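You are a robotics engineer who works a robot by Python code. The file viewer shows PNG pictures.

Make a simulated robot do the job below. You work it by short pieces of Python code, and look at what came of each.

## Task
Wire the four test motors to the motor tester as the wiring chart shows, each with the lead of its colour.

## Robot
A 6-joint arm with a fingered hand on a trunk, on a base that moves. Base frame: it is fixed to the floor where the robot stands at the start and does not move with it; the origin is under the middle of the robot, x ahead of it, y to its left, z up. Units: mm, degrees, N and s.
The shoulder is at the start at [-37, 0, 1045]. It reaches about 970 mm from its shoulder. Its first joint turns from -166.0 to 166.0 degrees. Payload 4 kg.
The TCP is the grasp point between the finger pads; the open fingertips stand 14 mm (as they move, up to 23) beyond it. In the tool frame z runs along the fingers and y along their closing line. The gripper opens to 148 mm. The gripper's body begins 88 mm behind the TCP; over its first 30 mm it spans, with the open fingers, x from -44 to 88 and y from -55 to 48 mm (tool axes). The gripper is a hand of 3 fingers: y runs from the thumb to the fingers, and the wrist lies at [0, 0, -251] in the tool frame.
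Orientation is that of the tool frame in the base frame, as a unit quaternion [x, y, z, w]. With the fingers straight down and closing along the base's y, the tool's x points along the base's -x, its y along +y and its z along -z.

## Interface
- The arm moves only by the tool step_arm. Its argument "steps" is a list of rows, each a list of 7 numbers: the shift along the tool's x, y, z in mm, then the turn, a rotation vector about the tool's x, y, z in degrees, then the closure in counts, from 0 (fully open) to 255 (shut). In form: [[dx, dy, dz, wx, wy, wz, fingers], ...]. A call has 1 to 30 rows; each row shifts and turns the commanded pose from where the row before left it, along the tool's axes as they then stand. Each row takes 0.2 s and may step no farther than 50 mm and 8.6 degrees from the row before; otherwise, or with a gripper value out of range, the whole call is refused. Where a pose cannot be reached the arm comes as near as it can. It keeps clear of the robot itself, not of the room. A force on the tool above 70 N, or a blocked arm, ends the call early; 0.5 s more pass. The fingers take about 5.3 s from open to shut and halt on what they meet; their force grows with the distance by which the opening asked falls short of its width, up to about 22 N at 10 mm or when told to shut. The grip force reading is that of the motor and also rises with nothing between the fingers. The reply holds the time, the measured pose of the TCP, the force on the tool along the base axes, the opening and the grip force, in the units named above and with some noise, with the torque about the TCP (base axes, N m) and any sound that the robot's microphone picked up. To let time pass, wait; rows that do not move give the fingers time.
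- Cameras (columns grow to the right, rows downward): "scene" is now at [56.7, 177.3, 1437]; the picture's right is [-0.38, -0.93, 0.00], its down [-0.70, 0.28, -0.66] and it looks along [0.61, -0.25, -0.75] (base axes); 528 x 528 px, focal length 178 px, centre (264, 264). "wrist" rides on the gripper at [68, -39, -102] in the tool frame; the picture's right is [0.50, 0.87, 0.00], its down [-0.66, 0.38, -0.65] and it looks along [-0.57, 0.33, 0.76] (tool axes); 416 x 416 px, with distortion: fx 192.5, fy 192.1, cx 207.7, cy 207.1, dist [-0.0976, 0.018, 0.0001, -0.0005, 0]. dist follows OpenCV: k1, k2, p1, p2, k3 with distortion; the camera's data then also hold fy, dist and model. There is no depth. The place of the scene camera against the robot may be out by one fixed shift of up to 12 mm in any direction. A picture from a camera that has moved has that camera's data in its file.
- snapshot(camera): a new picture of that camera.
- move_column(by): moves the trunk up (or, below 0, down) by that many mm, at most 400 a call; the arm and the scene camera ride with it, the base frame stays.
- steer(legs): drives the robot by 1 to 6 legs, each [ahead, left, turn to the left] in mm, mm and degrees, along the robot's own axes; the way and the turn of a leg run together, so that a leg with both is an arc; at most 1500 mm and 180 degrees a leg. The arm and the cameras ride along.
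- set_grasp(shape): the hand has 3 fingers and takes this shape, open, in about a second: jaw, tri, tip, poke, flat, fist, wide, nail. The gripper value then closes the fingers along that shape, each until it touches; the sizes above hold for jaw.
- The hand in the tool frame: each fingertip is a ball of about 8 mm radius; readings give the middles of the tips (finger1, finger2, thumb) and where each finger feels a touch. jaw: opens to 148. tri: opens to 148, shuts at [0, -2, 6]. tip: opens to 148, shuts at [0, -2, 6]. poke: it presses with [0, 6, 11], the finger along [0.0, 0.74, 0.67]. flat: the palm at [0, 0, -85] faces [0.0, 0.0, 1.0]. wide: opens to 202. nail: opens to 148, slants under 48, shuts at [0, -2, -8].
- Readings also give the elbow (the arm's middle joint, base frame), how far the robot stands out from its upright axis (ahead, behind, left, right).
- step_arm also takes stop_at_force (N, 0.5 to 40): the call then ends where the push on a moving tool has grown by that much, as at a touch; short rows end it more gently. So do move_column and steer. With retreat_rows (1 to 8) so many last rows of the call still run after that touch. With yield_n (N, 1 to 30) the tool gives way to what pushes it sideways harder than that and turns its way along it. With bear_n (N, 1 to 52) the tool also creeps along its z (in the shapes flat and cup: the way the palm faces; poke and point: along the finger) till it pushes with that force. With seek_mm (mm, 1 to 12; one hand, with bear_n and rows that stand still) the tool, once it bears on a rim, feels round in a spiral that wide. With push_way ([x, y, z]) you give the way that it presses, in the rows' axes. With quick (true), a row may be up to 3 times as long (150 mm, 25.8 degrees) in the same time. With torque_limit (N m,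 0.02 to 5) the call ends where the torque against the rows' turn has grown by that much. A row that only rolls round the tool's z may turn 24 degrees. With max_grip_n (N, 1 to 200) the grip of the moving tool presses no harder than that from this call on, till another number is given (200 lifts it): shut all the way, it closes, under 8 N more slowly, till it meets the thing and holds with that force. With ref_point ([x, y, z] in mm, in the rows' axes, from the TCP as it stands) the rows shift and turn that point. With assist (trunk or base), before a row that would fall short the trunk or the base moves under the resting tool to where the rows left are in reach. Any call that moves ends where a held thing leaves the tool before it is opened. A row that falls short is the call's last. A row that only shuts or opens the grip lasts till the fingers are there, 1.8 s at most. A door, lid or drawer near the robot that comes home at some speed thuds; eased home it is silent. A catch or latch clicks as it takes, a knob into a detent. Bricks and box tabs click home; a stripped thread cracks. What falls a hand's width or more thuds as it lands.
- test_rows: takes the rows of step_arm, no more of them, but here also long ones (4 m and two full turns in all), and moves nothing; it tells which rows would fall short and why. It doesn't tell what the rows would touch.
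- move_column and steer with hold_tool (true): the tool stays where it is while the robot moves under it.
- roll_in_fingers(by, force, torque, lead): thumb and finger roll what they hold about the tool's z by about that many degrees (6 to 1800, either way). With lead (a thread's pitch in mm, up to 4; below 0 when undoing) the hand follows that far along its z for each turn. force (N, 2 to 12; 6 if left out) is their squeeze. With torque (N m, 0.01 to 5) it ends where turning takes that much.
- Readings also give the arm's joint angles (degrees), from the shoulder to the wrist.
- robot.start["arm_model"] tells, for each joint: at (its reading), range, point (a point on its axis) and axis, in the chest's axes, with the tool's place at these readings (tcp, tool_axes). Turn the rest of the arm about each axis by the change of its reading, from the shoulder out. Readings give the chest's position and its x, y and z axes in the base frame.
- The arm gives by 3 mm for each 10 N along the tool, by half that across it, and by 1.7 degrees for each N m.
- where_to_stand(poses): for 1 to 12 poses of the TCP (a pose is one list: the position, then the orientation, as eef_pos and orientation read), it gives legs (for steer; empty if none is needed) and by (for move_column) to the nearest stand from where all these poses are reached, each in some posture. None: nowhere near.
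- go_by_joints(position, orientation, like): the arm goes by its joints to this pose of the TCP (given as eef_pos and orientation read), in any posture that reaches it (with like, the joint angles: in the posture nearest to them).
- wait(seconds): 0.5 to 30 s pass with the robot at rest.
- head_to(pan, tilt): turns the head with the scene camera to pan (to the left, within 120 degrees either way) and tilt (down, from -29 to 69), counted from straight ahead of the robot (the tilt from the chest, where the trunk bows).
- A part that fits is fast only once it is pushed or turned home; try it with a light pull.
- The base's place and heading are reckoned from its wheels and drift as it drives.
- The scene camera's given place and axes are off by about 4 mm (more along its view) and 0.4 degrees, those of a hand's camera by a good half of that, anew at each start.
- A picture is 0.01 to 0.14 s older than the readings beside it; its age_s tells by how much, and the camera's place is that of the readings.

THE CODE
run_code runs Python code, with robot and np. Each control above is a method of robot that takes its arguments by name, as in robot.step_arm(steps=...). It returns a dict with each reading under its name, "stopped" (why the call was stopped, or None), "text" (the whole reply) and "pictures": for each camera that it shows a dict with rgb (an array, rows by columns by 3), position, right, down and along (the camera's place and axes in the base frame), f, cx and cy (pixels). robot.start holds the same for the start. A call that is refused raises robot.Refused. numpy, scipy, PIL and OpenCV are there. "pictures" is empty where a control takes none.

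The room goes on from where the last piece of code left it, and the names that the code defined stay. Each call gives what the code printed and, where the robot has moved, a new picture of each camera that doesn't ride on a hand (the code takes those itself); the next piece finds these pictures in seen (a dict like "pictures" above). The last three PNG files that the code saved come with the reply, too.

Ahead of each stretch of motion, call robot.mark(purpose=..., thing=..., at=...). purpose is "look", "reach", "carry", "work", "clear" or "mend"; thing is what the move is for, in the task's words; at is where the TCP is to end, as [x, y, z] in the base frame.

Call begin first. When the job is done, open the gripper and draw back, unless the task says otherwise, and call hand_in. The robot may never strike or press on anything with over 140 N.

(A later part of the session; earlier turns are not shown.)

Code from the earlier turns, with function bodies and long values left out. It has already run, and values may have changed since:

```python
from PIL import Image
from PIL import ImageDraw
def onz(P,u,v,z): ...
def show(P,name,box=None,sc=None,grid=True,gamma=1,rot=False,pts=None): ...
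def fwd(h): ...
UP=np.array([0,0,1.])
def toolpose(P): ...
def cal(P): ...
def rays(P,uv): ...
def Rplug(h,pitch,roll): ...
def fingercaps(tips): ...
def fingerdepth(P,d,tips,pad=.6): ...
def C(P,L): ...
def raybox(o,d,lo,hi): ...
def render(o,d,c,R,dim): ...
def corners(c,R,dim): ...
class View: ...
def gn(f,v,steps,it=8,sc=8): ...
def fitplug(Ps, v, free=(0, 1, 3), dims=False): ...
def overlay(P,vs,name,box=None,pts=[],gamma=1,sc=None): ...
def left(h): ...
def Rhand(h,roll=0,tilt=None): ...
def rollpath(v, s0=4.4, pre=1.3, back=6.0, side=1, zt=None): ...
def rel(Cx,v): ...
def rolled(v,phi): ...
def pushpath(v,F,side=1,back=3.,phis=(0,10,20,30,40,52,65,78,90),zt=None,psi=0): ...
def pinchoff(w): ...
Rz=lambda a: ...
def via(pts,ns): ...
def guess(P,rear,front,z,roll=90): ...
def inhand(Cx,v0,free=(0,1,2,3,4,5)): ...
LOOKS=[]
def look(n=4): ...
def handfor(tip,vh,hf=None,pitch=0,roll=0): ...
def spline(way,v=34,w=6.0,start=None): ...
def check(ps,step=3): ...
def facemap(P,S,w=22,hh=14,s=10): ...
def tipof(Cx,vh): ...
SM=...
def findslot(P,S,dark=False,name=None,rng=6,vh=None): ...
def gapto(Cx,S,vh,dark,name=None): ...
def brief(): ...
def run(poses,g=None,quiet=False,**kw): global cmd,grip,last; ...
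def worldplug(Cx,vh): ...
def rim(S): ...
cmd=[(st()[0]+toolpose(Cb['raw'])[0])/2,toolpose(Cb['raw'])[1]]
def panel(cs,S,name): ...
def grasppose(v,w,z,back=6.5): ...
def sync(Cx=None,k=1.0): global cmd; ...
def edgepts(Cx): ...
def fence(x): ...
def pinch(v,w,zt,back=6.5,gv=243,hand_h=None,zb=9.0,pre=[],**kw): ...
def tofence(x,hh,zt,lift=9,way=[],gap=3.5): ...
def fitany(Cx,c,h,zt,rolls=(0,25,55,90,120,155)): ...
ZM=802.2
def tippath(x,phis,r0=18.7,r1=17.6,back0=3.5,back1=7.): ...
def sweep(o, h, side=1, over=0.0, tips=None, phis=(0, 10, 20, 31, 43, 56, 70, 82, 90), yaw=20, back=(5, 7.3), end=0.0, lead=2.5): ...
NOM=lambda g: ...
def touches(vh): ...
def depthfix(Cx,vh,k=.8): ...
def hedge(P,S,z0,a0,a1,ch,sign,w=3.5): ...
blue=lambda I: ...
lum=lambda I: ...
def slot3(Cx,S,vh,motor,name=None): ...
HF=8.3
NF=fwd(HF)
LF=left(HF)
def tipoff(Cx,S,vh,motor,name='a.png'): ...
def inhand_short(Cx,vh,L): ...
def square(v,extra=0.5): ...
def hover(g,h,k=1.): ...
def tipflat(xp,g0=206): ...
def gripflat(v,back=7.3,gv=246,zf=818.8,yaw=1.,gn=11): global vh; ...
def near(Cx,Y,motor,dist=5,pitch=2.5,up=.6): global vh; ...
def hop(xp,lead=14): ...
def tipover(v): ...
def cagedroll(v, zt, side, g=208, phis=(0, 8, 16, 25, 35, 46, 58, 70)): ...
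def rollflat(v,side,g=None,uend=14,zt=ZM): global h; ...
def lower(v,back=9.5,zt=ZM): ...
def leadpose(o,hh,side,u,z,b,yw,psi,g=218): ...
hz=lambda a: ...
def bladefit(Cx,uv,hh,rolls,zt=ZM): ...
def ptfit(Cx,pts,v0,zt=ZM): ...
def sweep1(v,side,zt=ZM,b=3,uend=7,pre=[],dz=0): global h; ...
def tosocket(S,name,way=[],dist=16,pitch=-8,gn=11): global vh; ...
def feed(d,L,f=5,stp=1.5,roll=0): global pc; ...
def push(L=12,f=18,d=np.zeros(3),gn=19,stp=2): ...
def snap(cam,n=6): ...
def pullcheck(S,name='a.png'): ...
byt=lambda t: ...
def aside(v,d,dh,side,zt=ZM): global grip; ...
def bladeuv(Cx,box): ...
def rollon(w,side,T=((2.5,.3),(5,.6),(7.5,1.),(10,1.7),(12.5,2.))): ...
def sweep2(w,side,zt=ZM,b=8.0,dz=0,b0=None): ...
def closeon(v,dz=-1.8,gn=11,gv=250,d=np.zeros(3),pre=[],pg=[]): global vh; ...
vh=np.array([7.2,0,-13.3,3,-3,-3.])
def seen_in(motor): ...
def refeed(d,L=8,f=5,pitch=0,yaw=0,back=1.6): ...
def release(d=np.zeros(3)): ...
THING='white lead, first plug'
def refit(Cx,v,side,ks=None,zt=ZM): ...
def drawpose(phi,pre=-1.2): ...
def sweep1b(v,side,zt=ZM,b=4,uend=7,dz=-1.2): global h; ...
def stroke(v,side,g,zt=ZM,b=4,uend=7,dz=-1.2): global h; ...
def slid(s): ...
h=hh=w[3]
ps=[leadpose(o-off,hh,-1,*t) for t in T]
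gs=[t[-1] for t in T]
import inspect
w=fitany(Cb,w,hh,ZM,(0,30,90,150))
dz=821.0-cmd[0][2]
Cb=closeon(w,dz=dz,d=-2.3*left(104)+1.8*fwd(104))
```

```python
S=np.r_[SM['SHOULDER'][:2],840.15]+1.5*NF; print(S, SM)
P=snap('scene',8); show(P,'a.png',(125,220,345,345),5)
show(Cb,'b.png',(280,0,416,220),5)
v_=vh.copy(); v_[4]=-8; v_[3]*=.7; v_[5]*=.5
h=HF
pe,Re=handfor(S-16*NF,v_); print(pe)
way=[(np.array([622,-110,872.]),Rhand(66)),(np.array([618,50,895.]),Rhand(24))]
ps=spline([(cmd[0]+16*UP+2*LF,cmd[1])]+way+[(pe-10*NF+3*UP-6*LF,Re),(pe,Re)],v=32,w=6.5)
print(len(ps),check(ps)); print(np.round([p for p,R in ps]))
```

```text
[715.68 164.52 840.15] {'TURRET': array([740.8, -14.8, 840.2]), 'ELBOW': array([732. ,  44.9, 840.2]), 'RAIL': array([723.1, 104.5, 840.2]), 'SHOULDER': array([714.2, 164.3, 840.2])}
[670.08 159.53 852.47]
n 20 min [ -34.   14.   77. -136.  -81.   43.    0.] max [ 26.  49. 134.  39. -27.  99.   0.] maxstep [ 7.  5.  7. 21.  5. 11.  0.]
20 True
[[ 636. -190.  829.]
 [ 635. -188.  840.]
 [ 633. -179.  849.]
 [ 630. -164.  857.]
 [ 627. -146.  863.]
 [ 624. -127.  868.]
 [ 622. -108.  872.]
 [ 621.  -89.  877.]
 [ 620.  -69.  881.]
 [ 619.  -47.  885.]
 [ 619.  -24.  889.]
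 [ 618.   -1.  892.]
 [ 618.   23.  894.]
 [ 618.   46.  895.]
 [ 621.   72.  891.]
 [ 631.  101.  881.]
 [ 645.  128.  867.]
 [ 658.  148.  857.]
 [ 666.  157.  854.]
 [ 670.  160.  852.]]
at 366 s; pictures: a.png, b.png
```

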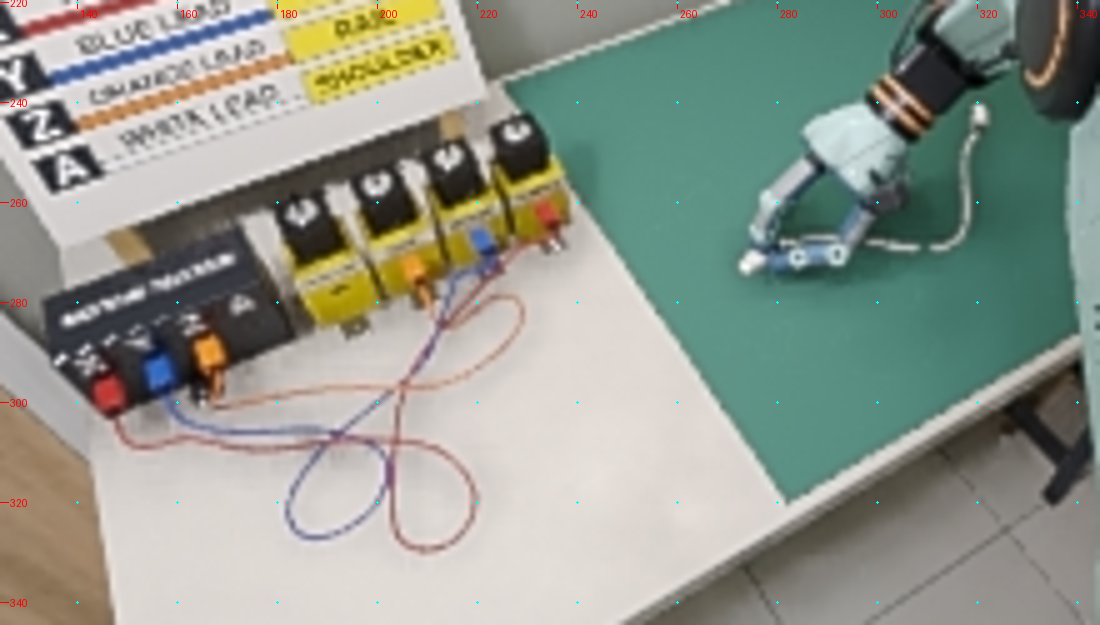

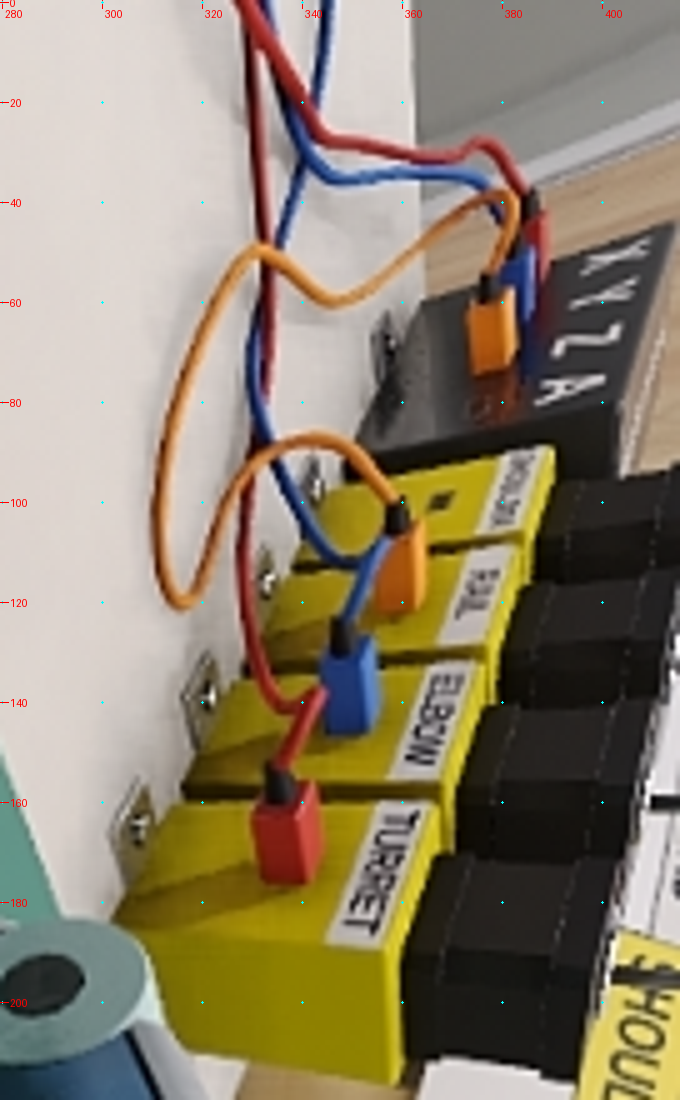

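```python
h=HF; sync(k=.8)
way=[(np.array([622,-110,872.]),Rhand(66)),(np.array([618,65,895.]),Rhand(22))]
Cb=tosocket(S,'SHOULDER',way=way,pitch=-9)
Y,g=slot3(Cb,S,vh,True,'a.png')
```

```text
sync [-0.42  1.13  0.53] [-0.48  0.01 -0.27]
n 20 min [ -34.   15.   77. -136.  -81.   44.    0.] max [ 26.  48. 134.  38. -26.  99.   0.] maxstep [ 7.  6.  7. 21.  5. 11.  0.]
t 370.9 F fwd -0.3 left -0.8 up 1.0 grip 11.1 [[3.8, 1.0, 0.8], [-11.6, 7.9, 5.0], [-0.3, -13.9, 5.2]] [[-1.3, -2.1, 4.8], [-10.1, 3.0, 4.8], [-3.4, -9.3, 4.2]]
  at [670.9 157.8 852.8] off plan [ 1.03 -1.71  0.51] [-0.42  0.   -0.06] q [-34.  33.   0. 118.  39. -43.  43.]
vh [  8.62  -1.36 -13.55   2.43  -7.9   -2.42] 10.7
score 0.98 bottom -39.19 lo 13.61 hi 25.37 depth by z 2.2 by scale [2.5 1.5] slot [717.72 166.9  839.97] | gap fwd 16.6 left 2.2 up 0.7 angles [7.41 1.01 0.08] off cmd [ 1.89  0.12 -1.19]
at 371 s; pictures: scene, b.png, c.png, a.png
```

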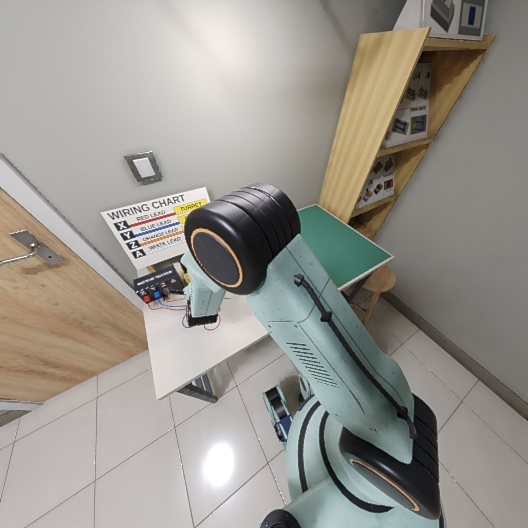

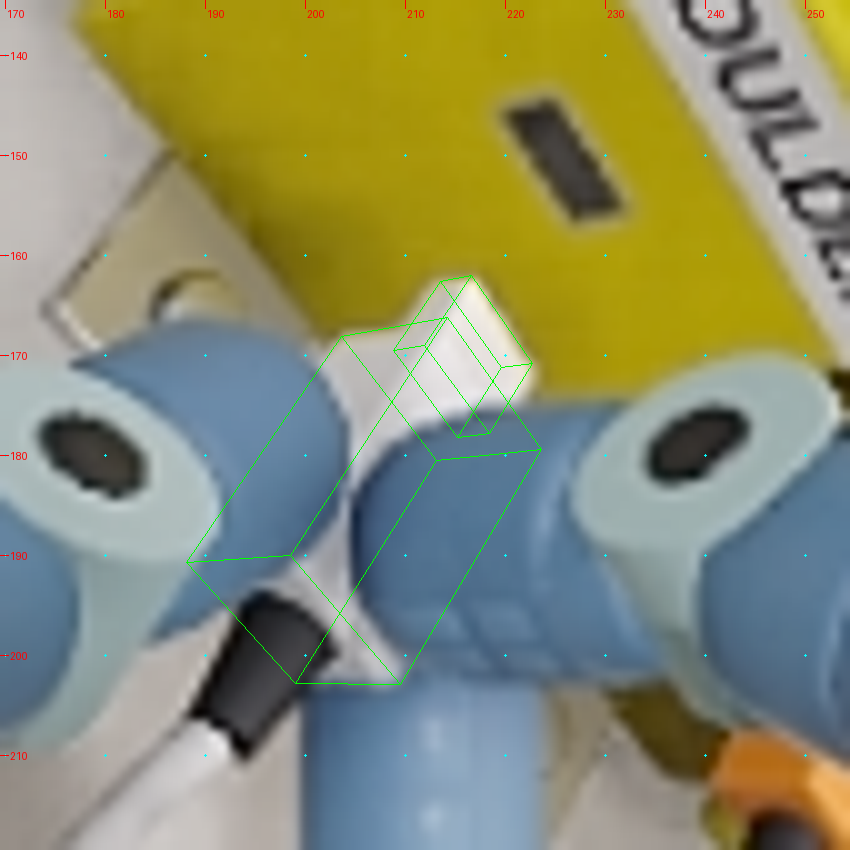

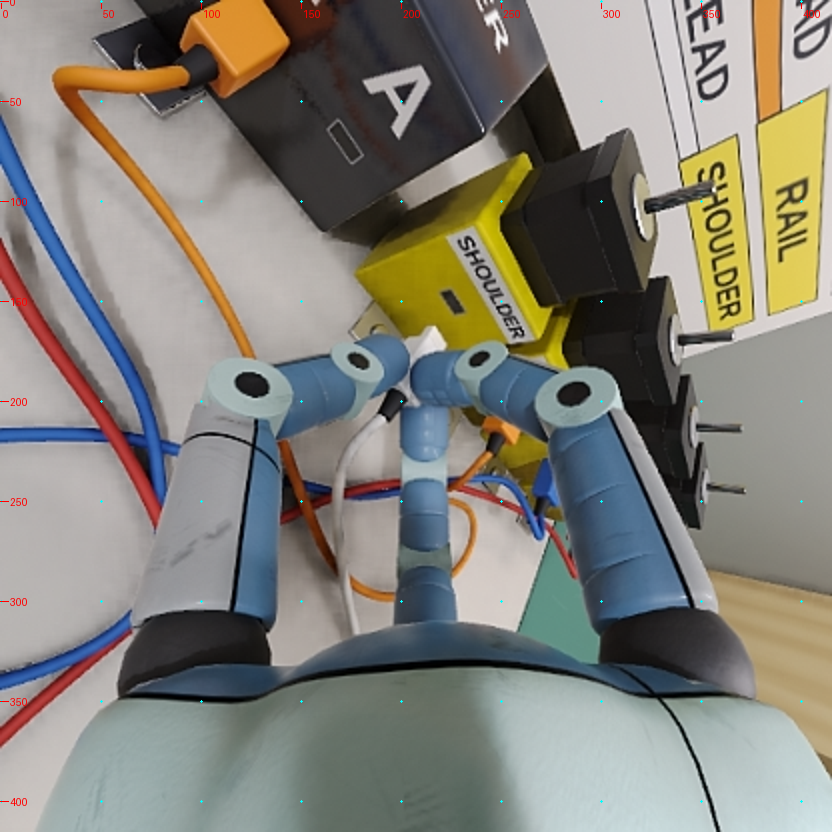

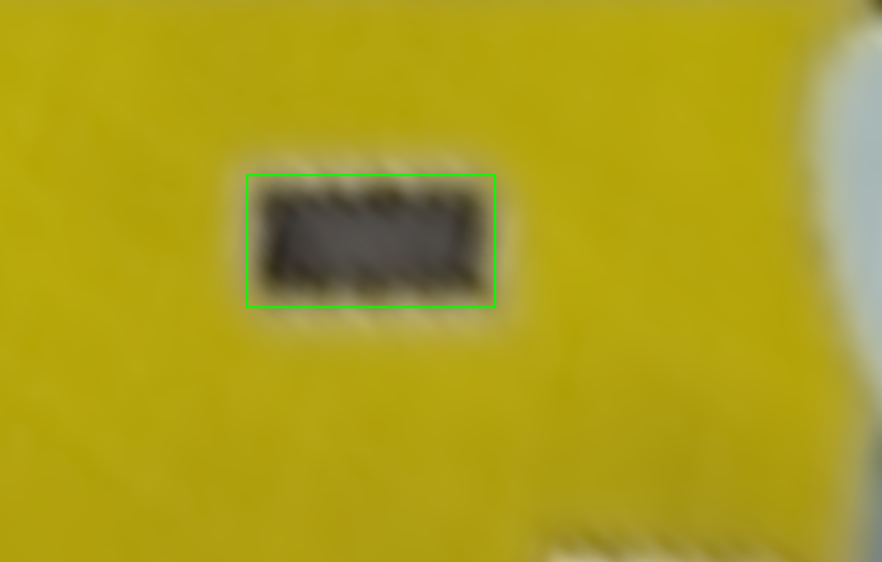

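```python
Cb,Y,g=near(Cb,Y,True,up=0,pitch=2); d=tipoff(Cb,Y,vh,True,'c.png')
```

```text
t 371.8 F fwd -0.6 left 0.3 up 0.0 grip 10.8 [[2.4, 1.0, 1.0], [-12.2, 7.3, 6.3], [-0.3, -13.9, 5.2]] [[0.5, -3.1, 8.2], [-9.7, 2.9, 4.6], [-3.1, -10.4, 5.0]]
  at [681.7 161.9 852.1] off plan [ 0.89 -1.13 -0.32] [-0.   -0.   -0.02] q [-34.  34.   0. 117.  38. -43.  42.]
vh [  8.24  -1.04 -13.55   1.93 -10.97  -0.62] 12.9
score 0.96 bottom -39.88 lo 14.11 hi 26.16 depth by z -0.5 by scale [ 0.1 -1.7] slot [717.69 165.72 839.87] | gap fwd 6.5 left -0.2 up 0.8 angles [ 7.75 -0.99  1.27] off cmd [ 0.73 -1.17 -1.04]
score 0.96 seen offset left 4.5 up 7.6 | per mm of gap: left 0.72 up 1.05 | reading gap 6.4 tip z 839.1 angles [ 7.77 -1.07  1.32]
at 372 s; pictures: scene, b.png, a.png, c.png
```

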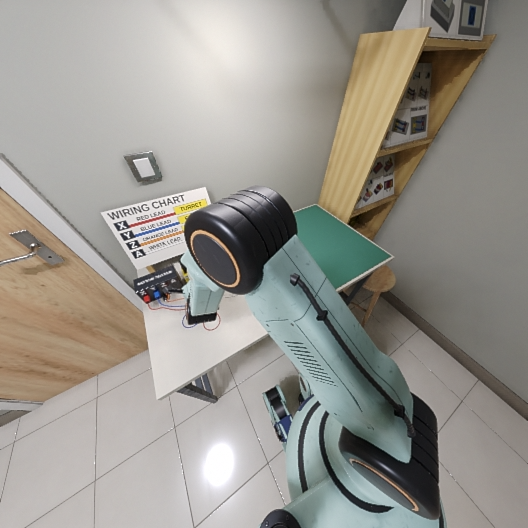

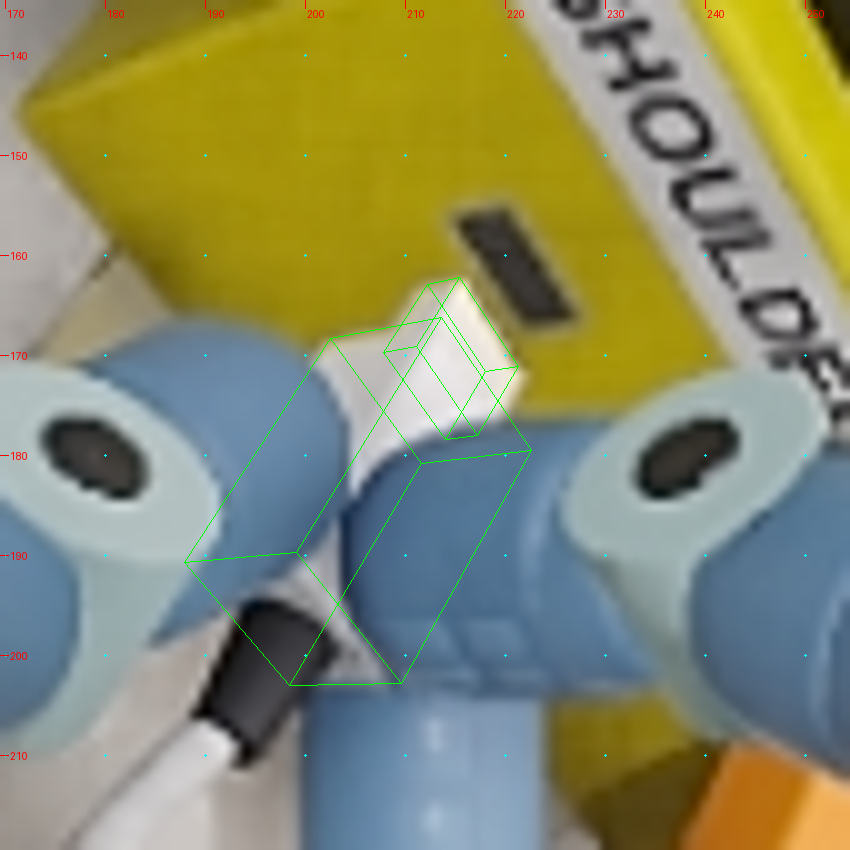

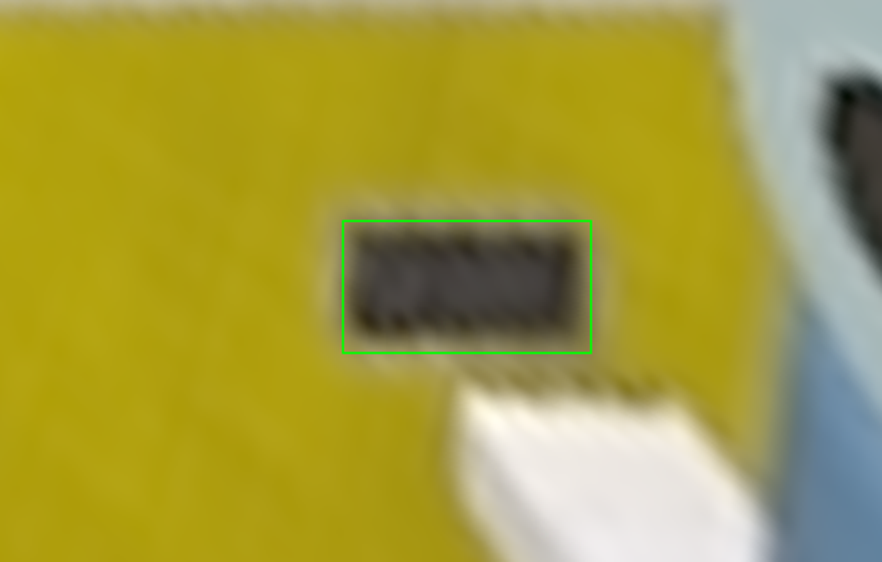

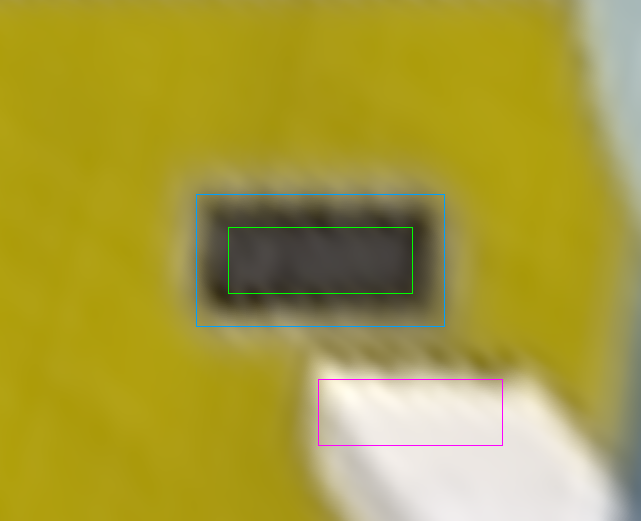

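```python
feed(.5*LF+1.3*UP,12); Cb=seen_in(True)
```

```text
t 373.9 F fwd -1.4 left -0.3 up -0.4 grip 11.0 [[2.4, 1.0, 1.0], [-12.7, 7.3, 5.7], [-0.8, -14.8, 4.5]] [[0.5, -3.0, 8.1], [-10.2, 2.4, 6.1], [-2.9, -10.5, 6.0]]
   >> stopped in row 8: the force on the tool changed by as much as was asked; the commanded pose now lies on the row's line, as far along as the tool got
  at [688.2 163.1 853.6] off plan [-4.41 -2.15 -0.12] [-0.   -0.   -0.02] q [-33.  34.   0. 115.  38. -42.  41.]
score 0.47 seen offset left 2.3 up -3.6 | per mm of gap: left 0.73 up 1.08 | reading gap -0.7 tip z 839.7 angles [ 4.9  -4.72  2.14]
moved 7.2 0.4 1.8
at 374 s; pictures: scene, a.png, b.png
```

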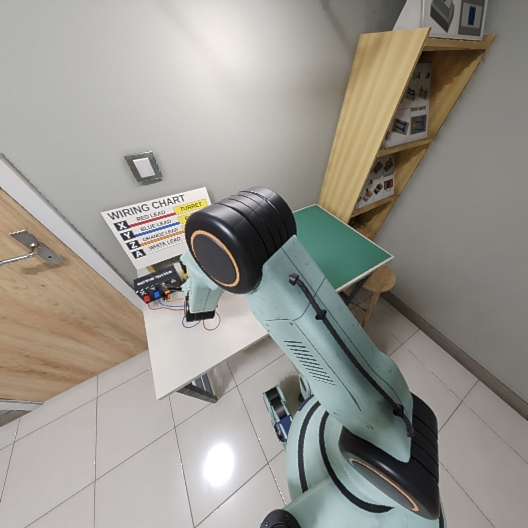

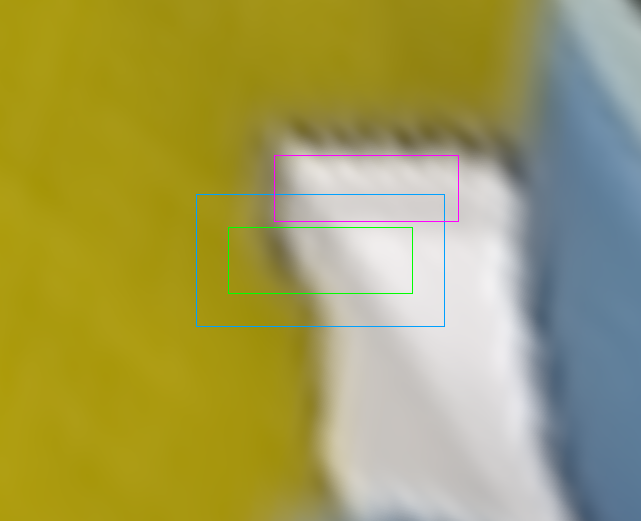

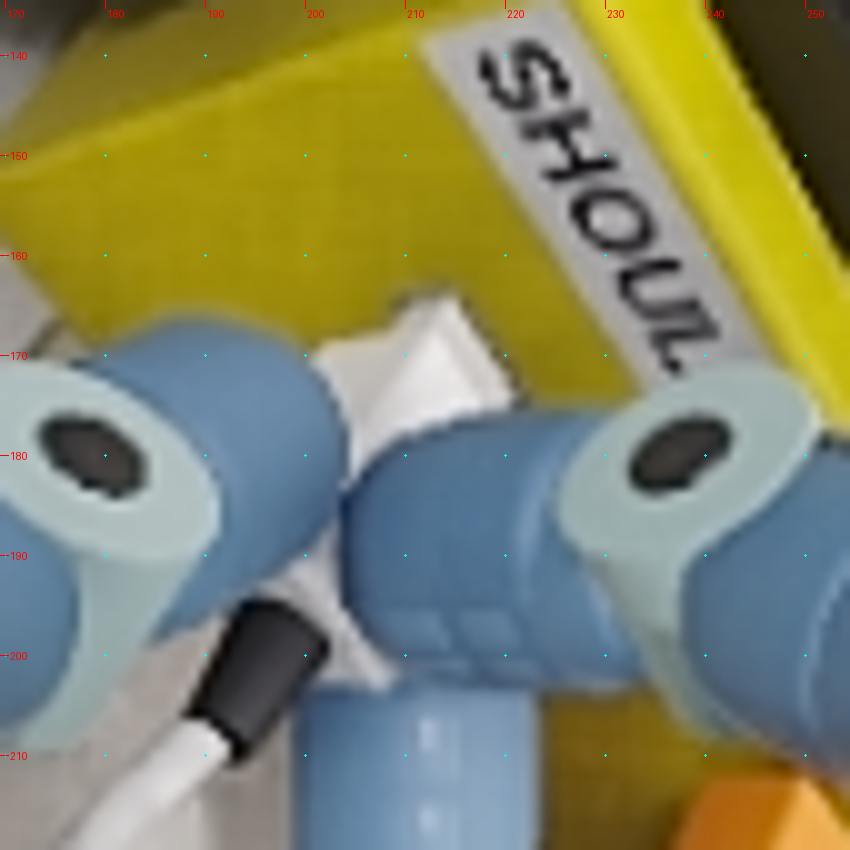

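```python
import cv2
def reg(Ca,Cc,Y,box,name='a.png',s=20,w=22,hh_=26):
    A=facemap(Ca,Y,w=w,hh=hh_,s=s).astype(np.float32);B=facemap(Cc,Y,w=w,hh=hh_,s=s).astype(np.float32)
    l,r,t,b=box;x0,x1,y0,y1=[int(v) for v in ((w+l)*s,(w+r)*s,(hh_-t)*s,(hh_-b)*s)];m=2*s
    res=cv2.matchTemplate(B[y0-m:y1+m,x0-m:x1+m],A[y0:y1,x0:x1],cv2.TM_CCOEFF_NORMED);_,mx,_,loc=cv2.minMaxLoc(res);sh=(loc[0]-m,loc[1]-m);print('reg',mx,np.array(sh)/s)
    B=np.roll(B,(-sh[1],-sh[0]),(0,1));out=[]
    for im in (A,B):
        I=Image.fromarray(np.clip(im,0,255).astype(np.uint8));D=ImageDraw.Draw(I);cx,cy=w*s,hh_*s
        D.rectangle((cx-92,cy-33,cx+92,cy+33),outline=(0,255,0));D.rectangle((cx-124,cy-66,cx+124,cy+66),outline=(0,160,255));out.append(np.array(I)[:cy+300,cx-300:cx+300])
    Image.fromarray(np.hstack(out)).save(name)
reg(LOOKS[-2],LOOKS[-1],Y,(-18,4,23.5,11))
```

```text
reg 0.9741578698158264 [0.7  0.15]
at 374 s; pictures: a.png
```

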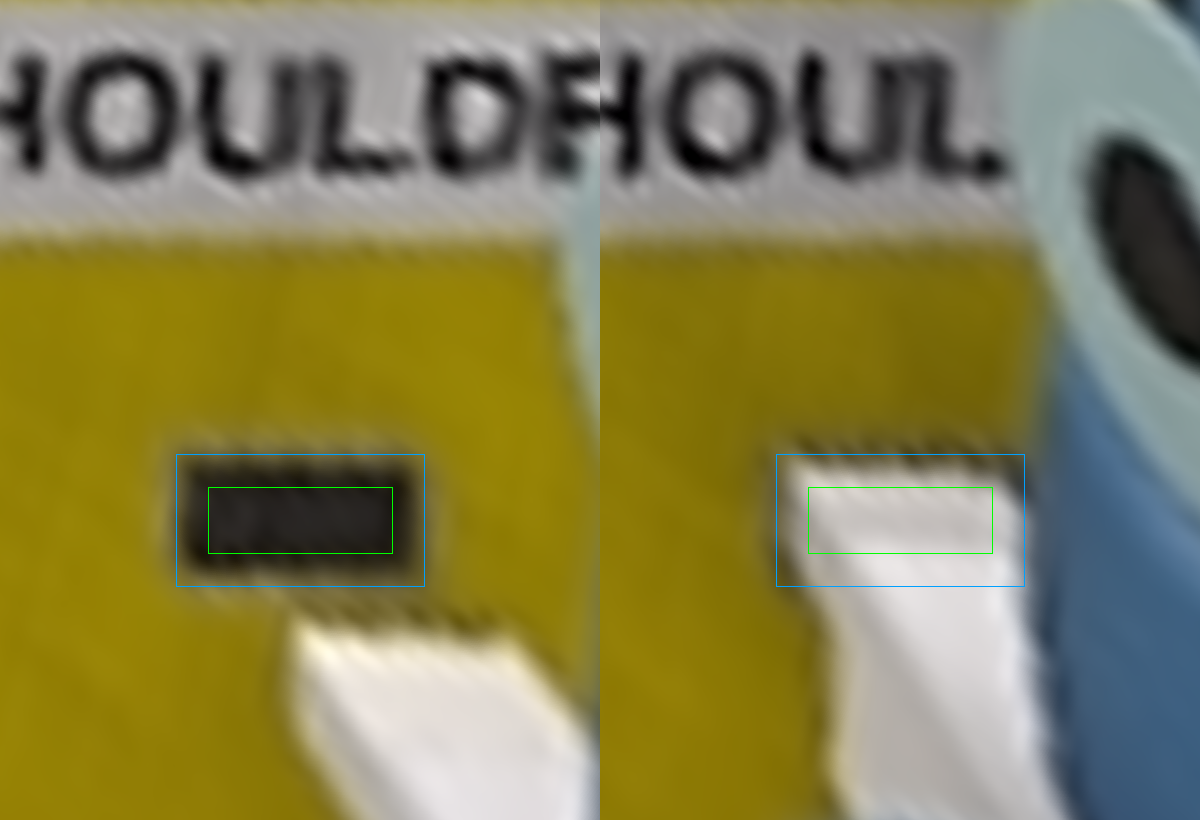

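```python
Cb=push(13,19,d=-1*UP)
```

```text
t 375.8 F fwd -13.7 left -1.2 up 2.8 grip 19.0 [[2.5, -0.9, 0.0], [-11.6, 6.7, 4.6], [0.6, -14.5, 5.2]] [[-1.8, -0.8, 7.7], [-9.7, 3.2, 5.2], [-2.5, -9.3, 4.6]]
   >> heard: snap
  at [697.2 165.  854.2] off plan [-3.86  0.02  1.6 ] [-0.2   0.23 -0.02] q [-33.  35.   0. 113.  39. -41.  40.]
moved 16.3 1.4 1.9
at 376 s; pictures: scene, b.png, a.png
```

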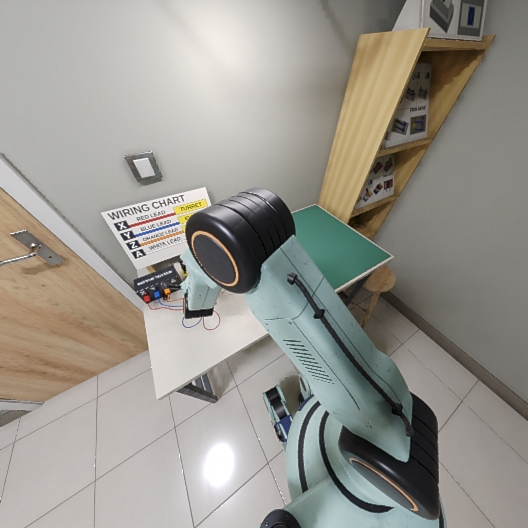

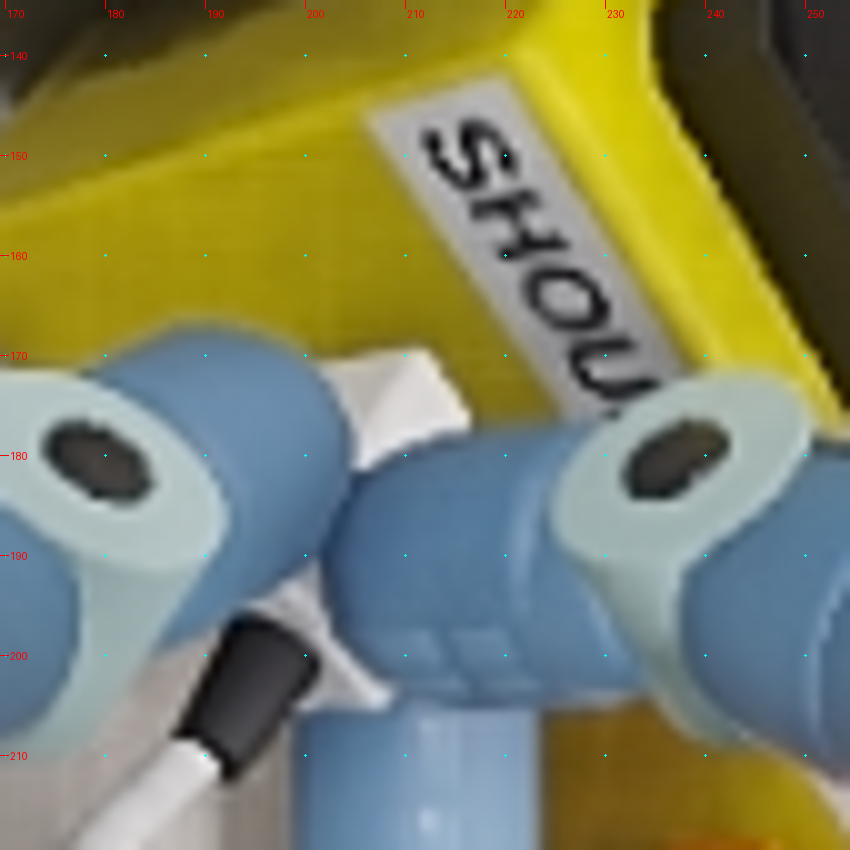

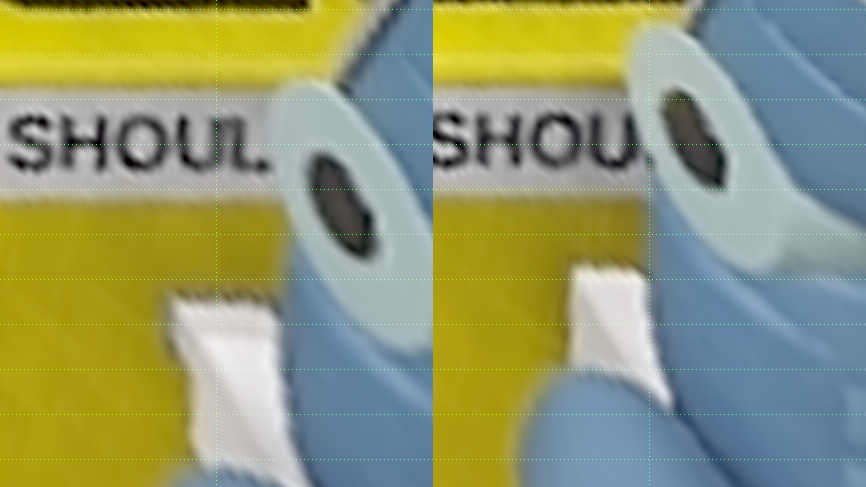

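```python
print(pullcheck(Y))
```

```text
t 377.3 F fwd 7.1 left -0.7 up 0.2 grip 18.4 [[3.0, 1.4, 1.0], [-12.5, 8.5, 4.6], [0.6, -14.5, 5.2]] [[-1.4, 0.6, 9.0], [-9.8, 4.3, 4.8], [-1.7, -9.8, 5.0]]
  at [694.3 163.7 854. ] off plan [3.39 0.62 0.7 ] [ 0.12 -0.49 -0.19] q [-33.  35.   0. 114.  38. -42.  41.]
7.136763205914794
at 377 s; pictures: scene, a.png
```

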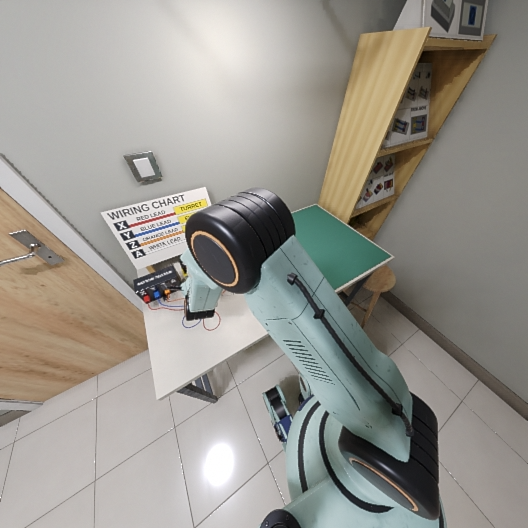

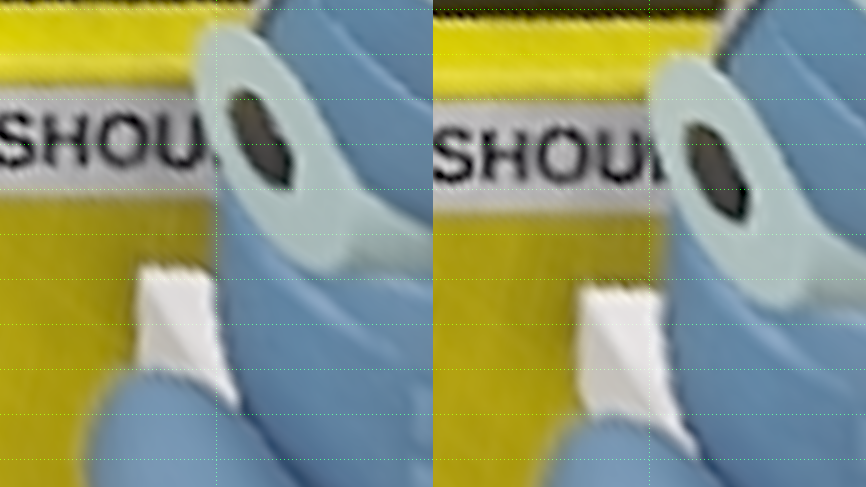

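```python
p0,R=cmd[0].copy(),cmd[1]
run([(p0+3*NF,R),(p0+6*NF,R)]); Cb=look(); panel([LOOKS[-3],LOOKS[-2],Cb],Y,'a.png')
```

```text
t 378.2 F fwd -2.6 left -1.0 up 0.3 grip 19.1 [[2.6, 0.7, 0.4], [-11.7, 6.6, 4.4], [0.6, -14.5, 5.2]] [[-1.4, -0.3, 8.3], [-9.8, 3.3, 4.9], [-2.8, -10.5, 4.3]]
  at [696.4 165.  854.2] off plan [-0.45  1.05  0.9 ] [-0.01 -0.14 -0.16] q [-33.  35.   0. 114.  38. -41.  41.]
at 378 s; pictures: scene, a.png
```

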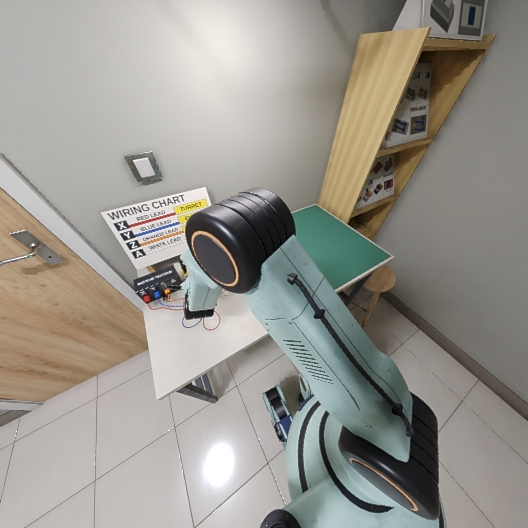

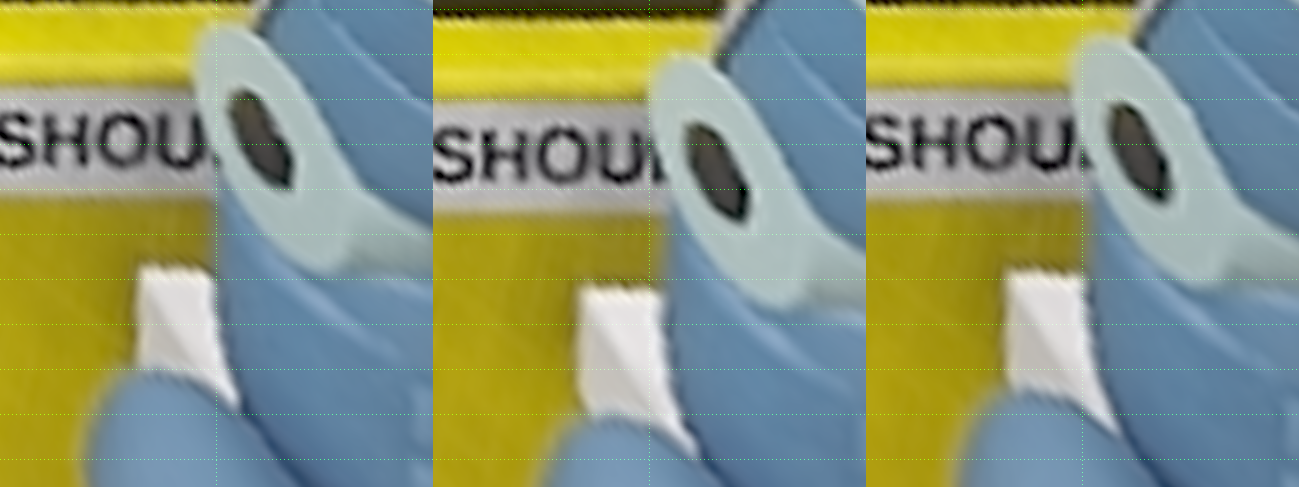

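```python
release(); Cb=look(); sync(); show(Cb,'a.png'); P=snap('scene',8); show(P,'b.png',(125,200,400,345),4)
```

```text
t 379.5 F fwd -1.3 left -0.5 up 0.1 grip 0.1 [[14.1, 8.1, 3.9], [-16.1, 8.7, 5.7], [0.7, -19.6, 6.0]] [[18.6, 9.9, 10.7], None, None]
  at [697.5 165.1 854.5] off plan [0.65 1.15 1.2 ] [ 0.08 -0.11 -0.1 ] q [-33.  35.   0. 114.  38. -41.  41.]
sync [ 3.02  2.27 -0.54] [ 0.04 -0.08 -0.14]
at 380 s; pictures: scene, a.png, b.png
```

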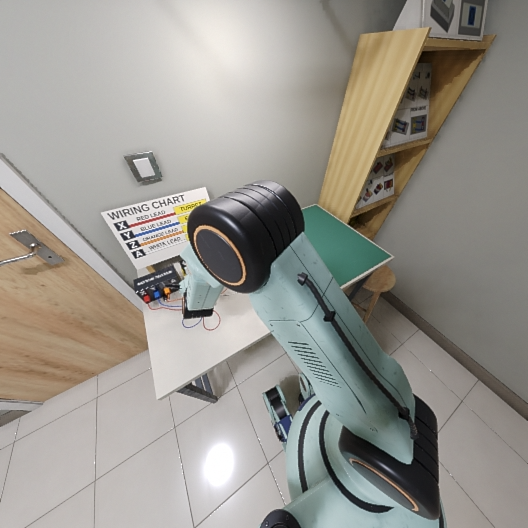

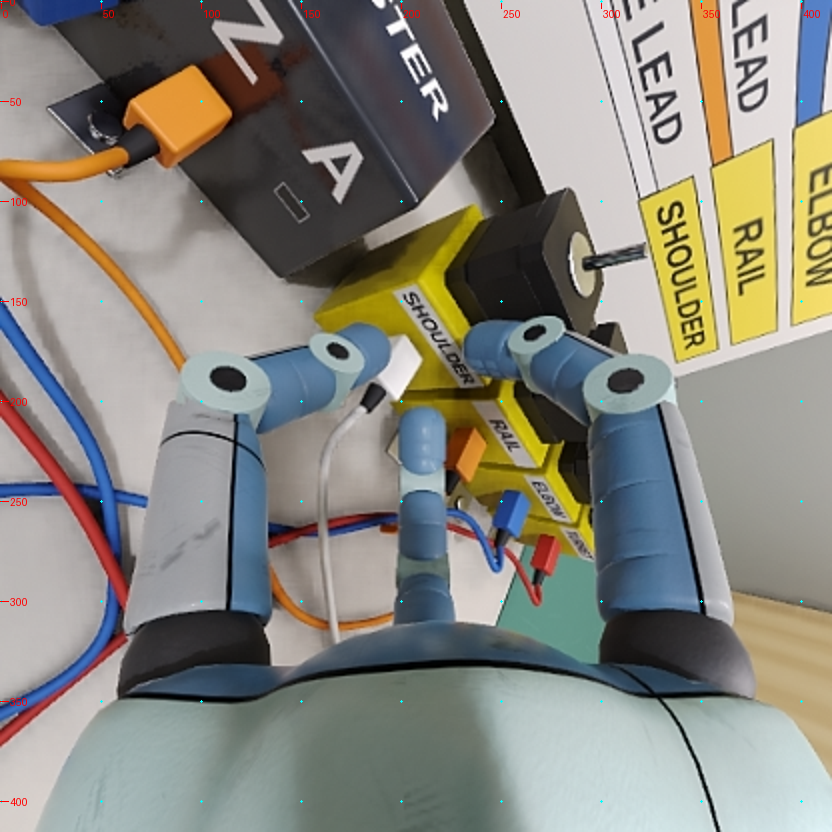

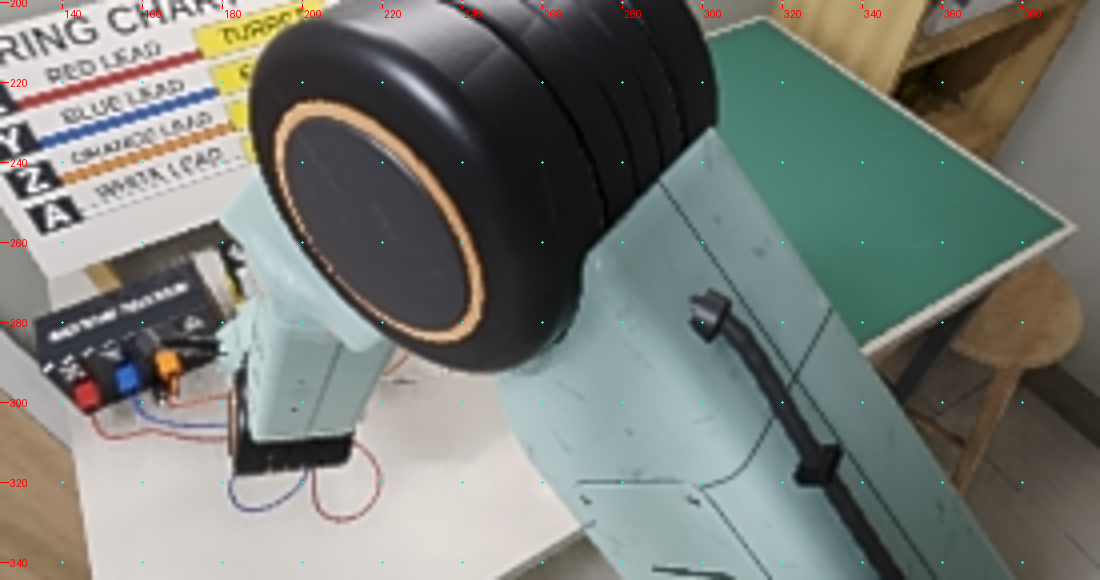

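```python
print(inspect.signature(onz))
for uv,z in (((162,235),825),((161,265),812),((163,295),808),((166.5,318),806)): print(onz(Cb,uv,z))
THING='white lead, second plug'
way=[(cmd[0]-22*NF+28*UP,cmd[1]),(np.array([620,60,925.]),Rhand(-15)),(np.array([595,-85,905.]),Rhand(-50))]
ps=spline(way,v=36,w=6.5);print(check(ps))
for hh_ in (-60,-90,-110):
    check(spline(way+[(np.array([600,-170,823.]),Rhand(hh_))]))
```

```text
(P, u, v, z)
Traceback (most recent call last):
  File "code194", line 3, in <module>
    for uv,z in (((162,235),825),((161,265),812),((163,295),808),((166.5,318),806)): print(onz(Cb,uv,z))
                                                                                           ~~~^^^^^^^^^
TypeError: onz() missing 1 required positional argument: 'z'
at 380 s; pictures: none, as the robot has not moved
```

```python
for uv,z in (((162,235),825),((161,265),812),((163,295),808),((166.5,318),806)): print(onz(Cb,*uv,z))
THING='white lead, second plug'
way=[(cmd[0]-22*NF+28*UP,cmd[1]),(np.array([620,60,925.]),Rhand(-15)),(np.array([595,-85,905.]),Rhand(-50))]
ps=spline(way,v=36,w=6.5);print(check(ps))
for hh_ in (-60,-90,-110):
    check(spline(way+[(np.array([600,-170,823.]),Rhand(hh_))]))
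```

```text
[662.01 150.02 825.  ]
[647.89 124.72 812.  ]
[630.78 100.41 808.  ]
[617.23  79.23 806.  ]
n 13 min [-37.  15. 117.  41. -51.  16.   0.] max [-26.  30. 126.  99. -39.  38.   0.] maxstep [ 2.  3.  3. 12.  2.  6.  0.]
True
n 17 min [-37.  15. 117.  41. -51.  16.   0.] max [-14.  30. 126.  98. -39.  38.   0.] maxstep [ 3.  4.  3. 11.  2.  6.  0.]
n 21 min [-37.  15. 102.  41. -63.  16.   0.] max [-15.  37. 127. 122. -39.  38.   0.] maxstep [ 2.  3.  4. 11.  2.  6.  0.]
n 25 min [-37.  15.  88.  41. -75.  16.   0.] max [-12.  43. 127. 137. -39.  38.   0.] maxstep [ 2.  3.  4. 11.  2.  6.  0.]
at 380 s; pictures: none, as the robot has not moved
```

```python
way=[(cmd[0]-22*NF+28*UP,cmd[1]),(np.array([612,60,922.]),Rhand(-15)),(np.array([575,-95,895.]),Rhand(-50))]
ps=spline(way,v=36,w=6.5);assert check(ps)
robot.mark(purpose='reach',thing=THING,at=[575,-95,895])
run(ps,210,max_grip_n=200); Cb=look(); show(Cb,'a.png'); P=snap('scene',8); show(P,'b.png',(125,200,400,345),4)
```

```text
n 13 min [-37.  15. 117.  41. -50.  17.   0.] max [-25.  30. 129.  96. -40.  38.   0.] maxstep [ 2.  3.  3. 11.  2.  6.  0.]
t 383.5 F fwd -0.6 left 0.4 up 0.6 grip 0.0 [[18.7, 11.3, 6.5], [-17.0, 10.3, 5.4], [0.1, -20.6, 6.3]] None
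  at [572.1 -94.4 896.8] off plan [-2.9  0.6  1.8] [ 0.03  0.14 -0.2 ] q [-25.  17.   0. 129.  96. -50.  27.]
at 384 s; pictures: scene, a.png, b.png
```

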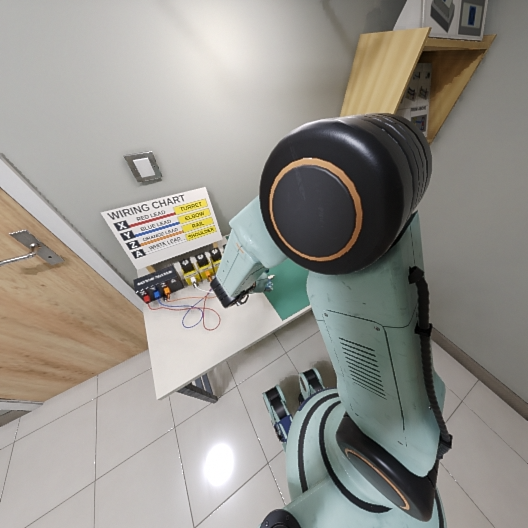

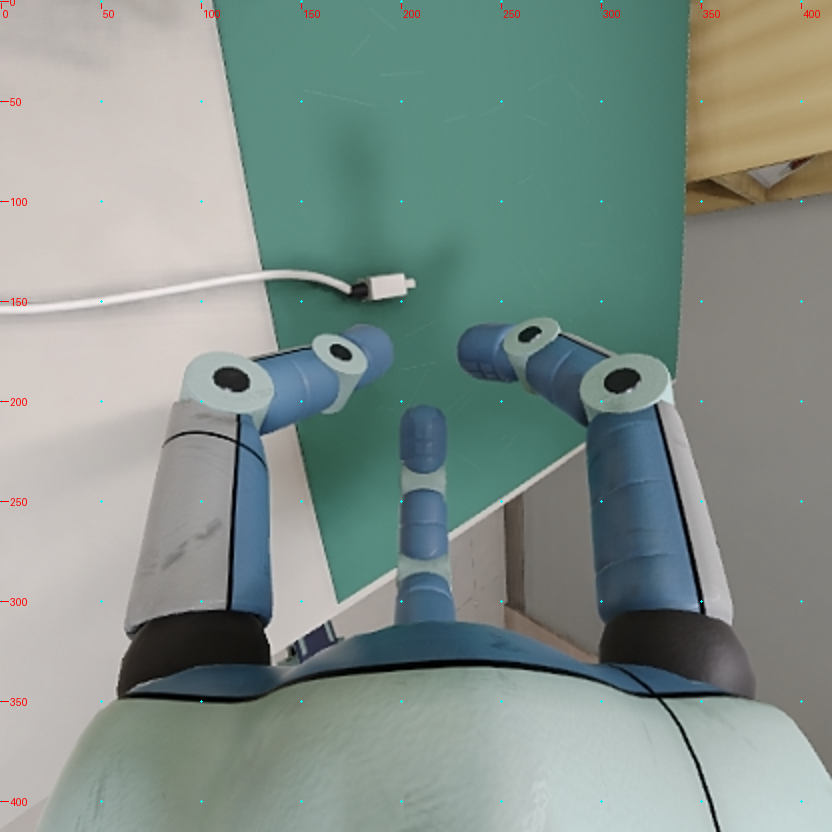

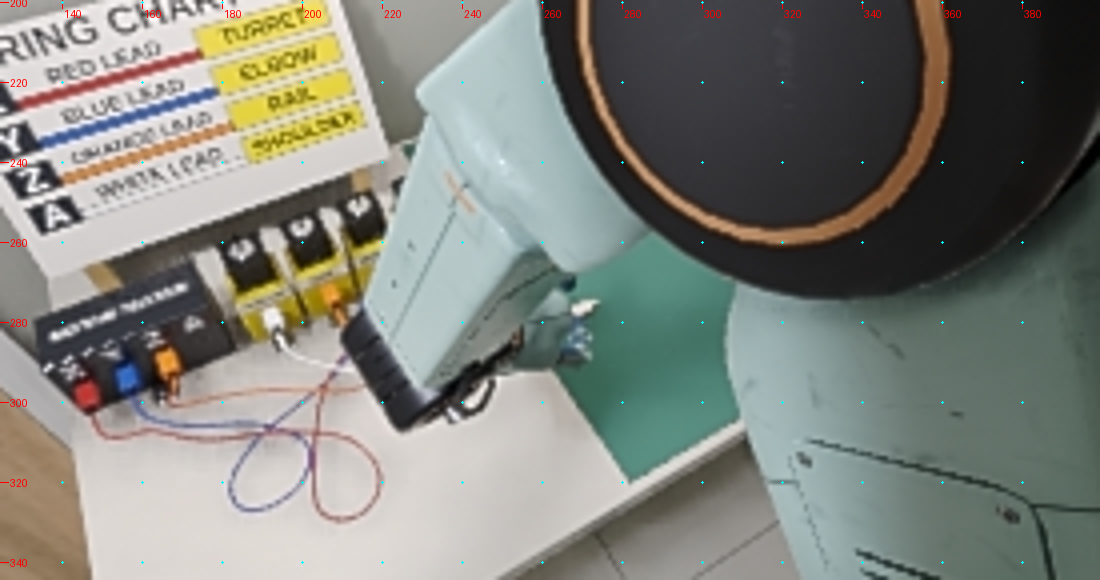

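```python
c=onz(Cb,192.5,142.5,ZM+6);a=onz(Cb,182,144.5,ZM+6);b=onz(Cb,207,141,ZM+6);hh=np.degrees(np.arctan2(*(b-a)[[1,0]]));print(c,hh)
v=fitany(Cb,c,hh,ZM,(0,30,60,90,120,150))
f0=fitplug([Cb],[c[0],c[1],ZM+hz(0),hh,0,0],free=(0,1,3));f9=fitplug([Cb],[c[0],c[1],ZM+hz(90),hh,0,90],free=(0,1,3));print(f0,f9)
bx=(168,125,218,160)
overlay(Cb,[f0[0]],'a.png',box=bx,gamma=1.3);overlay(Cb,[f9[0]],'b.png',box=bx,gamma=1.3);show(Cb,'c.png',bx,18,gamma=1.5)
for uv in ((175,144),(160,138),(145,136),(125,137),(100,142),(50,151),(0,154)): print(onz(Cb,*uv,805))
```

```text
[ 616.42 -144.08  808.2 ] -80.29524416146985
[(88, 12.9), (88, 12.9), (88, 12.9), (175, 14.1), (-4, 14.4), (4, 15.6)]
[ 615.09 -140.66  809.17  -79.37    0.     86.91] 12.5
(array([ 615.63, -141.82,  807.8 ,  -78.36,    0.  ,    0.  ]), 16.1) (array([ 615.44, -140.88,  808.95,  -80.05,    0.  ,   90.  ]), 13.7)
[ 613.93 -123.21  805.  ]
[ 619.02 -105.83  805.  ]
[619.91 -89.93 805.  ]
[617.8  -70.62 805.  ]
[612.5 -48.9 805. ]
[604.77 -12.09 805.  ]
[602.77  17.45 805.  ]
at 384 s; pictures: a.png, b.png, c.png
```

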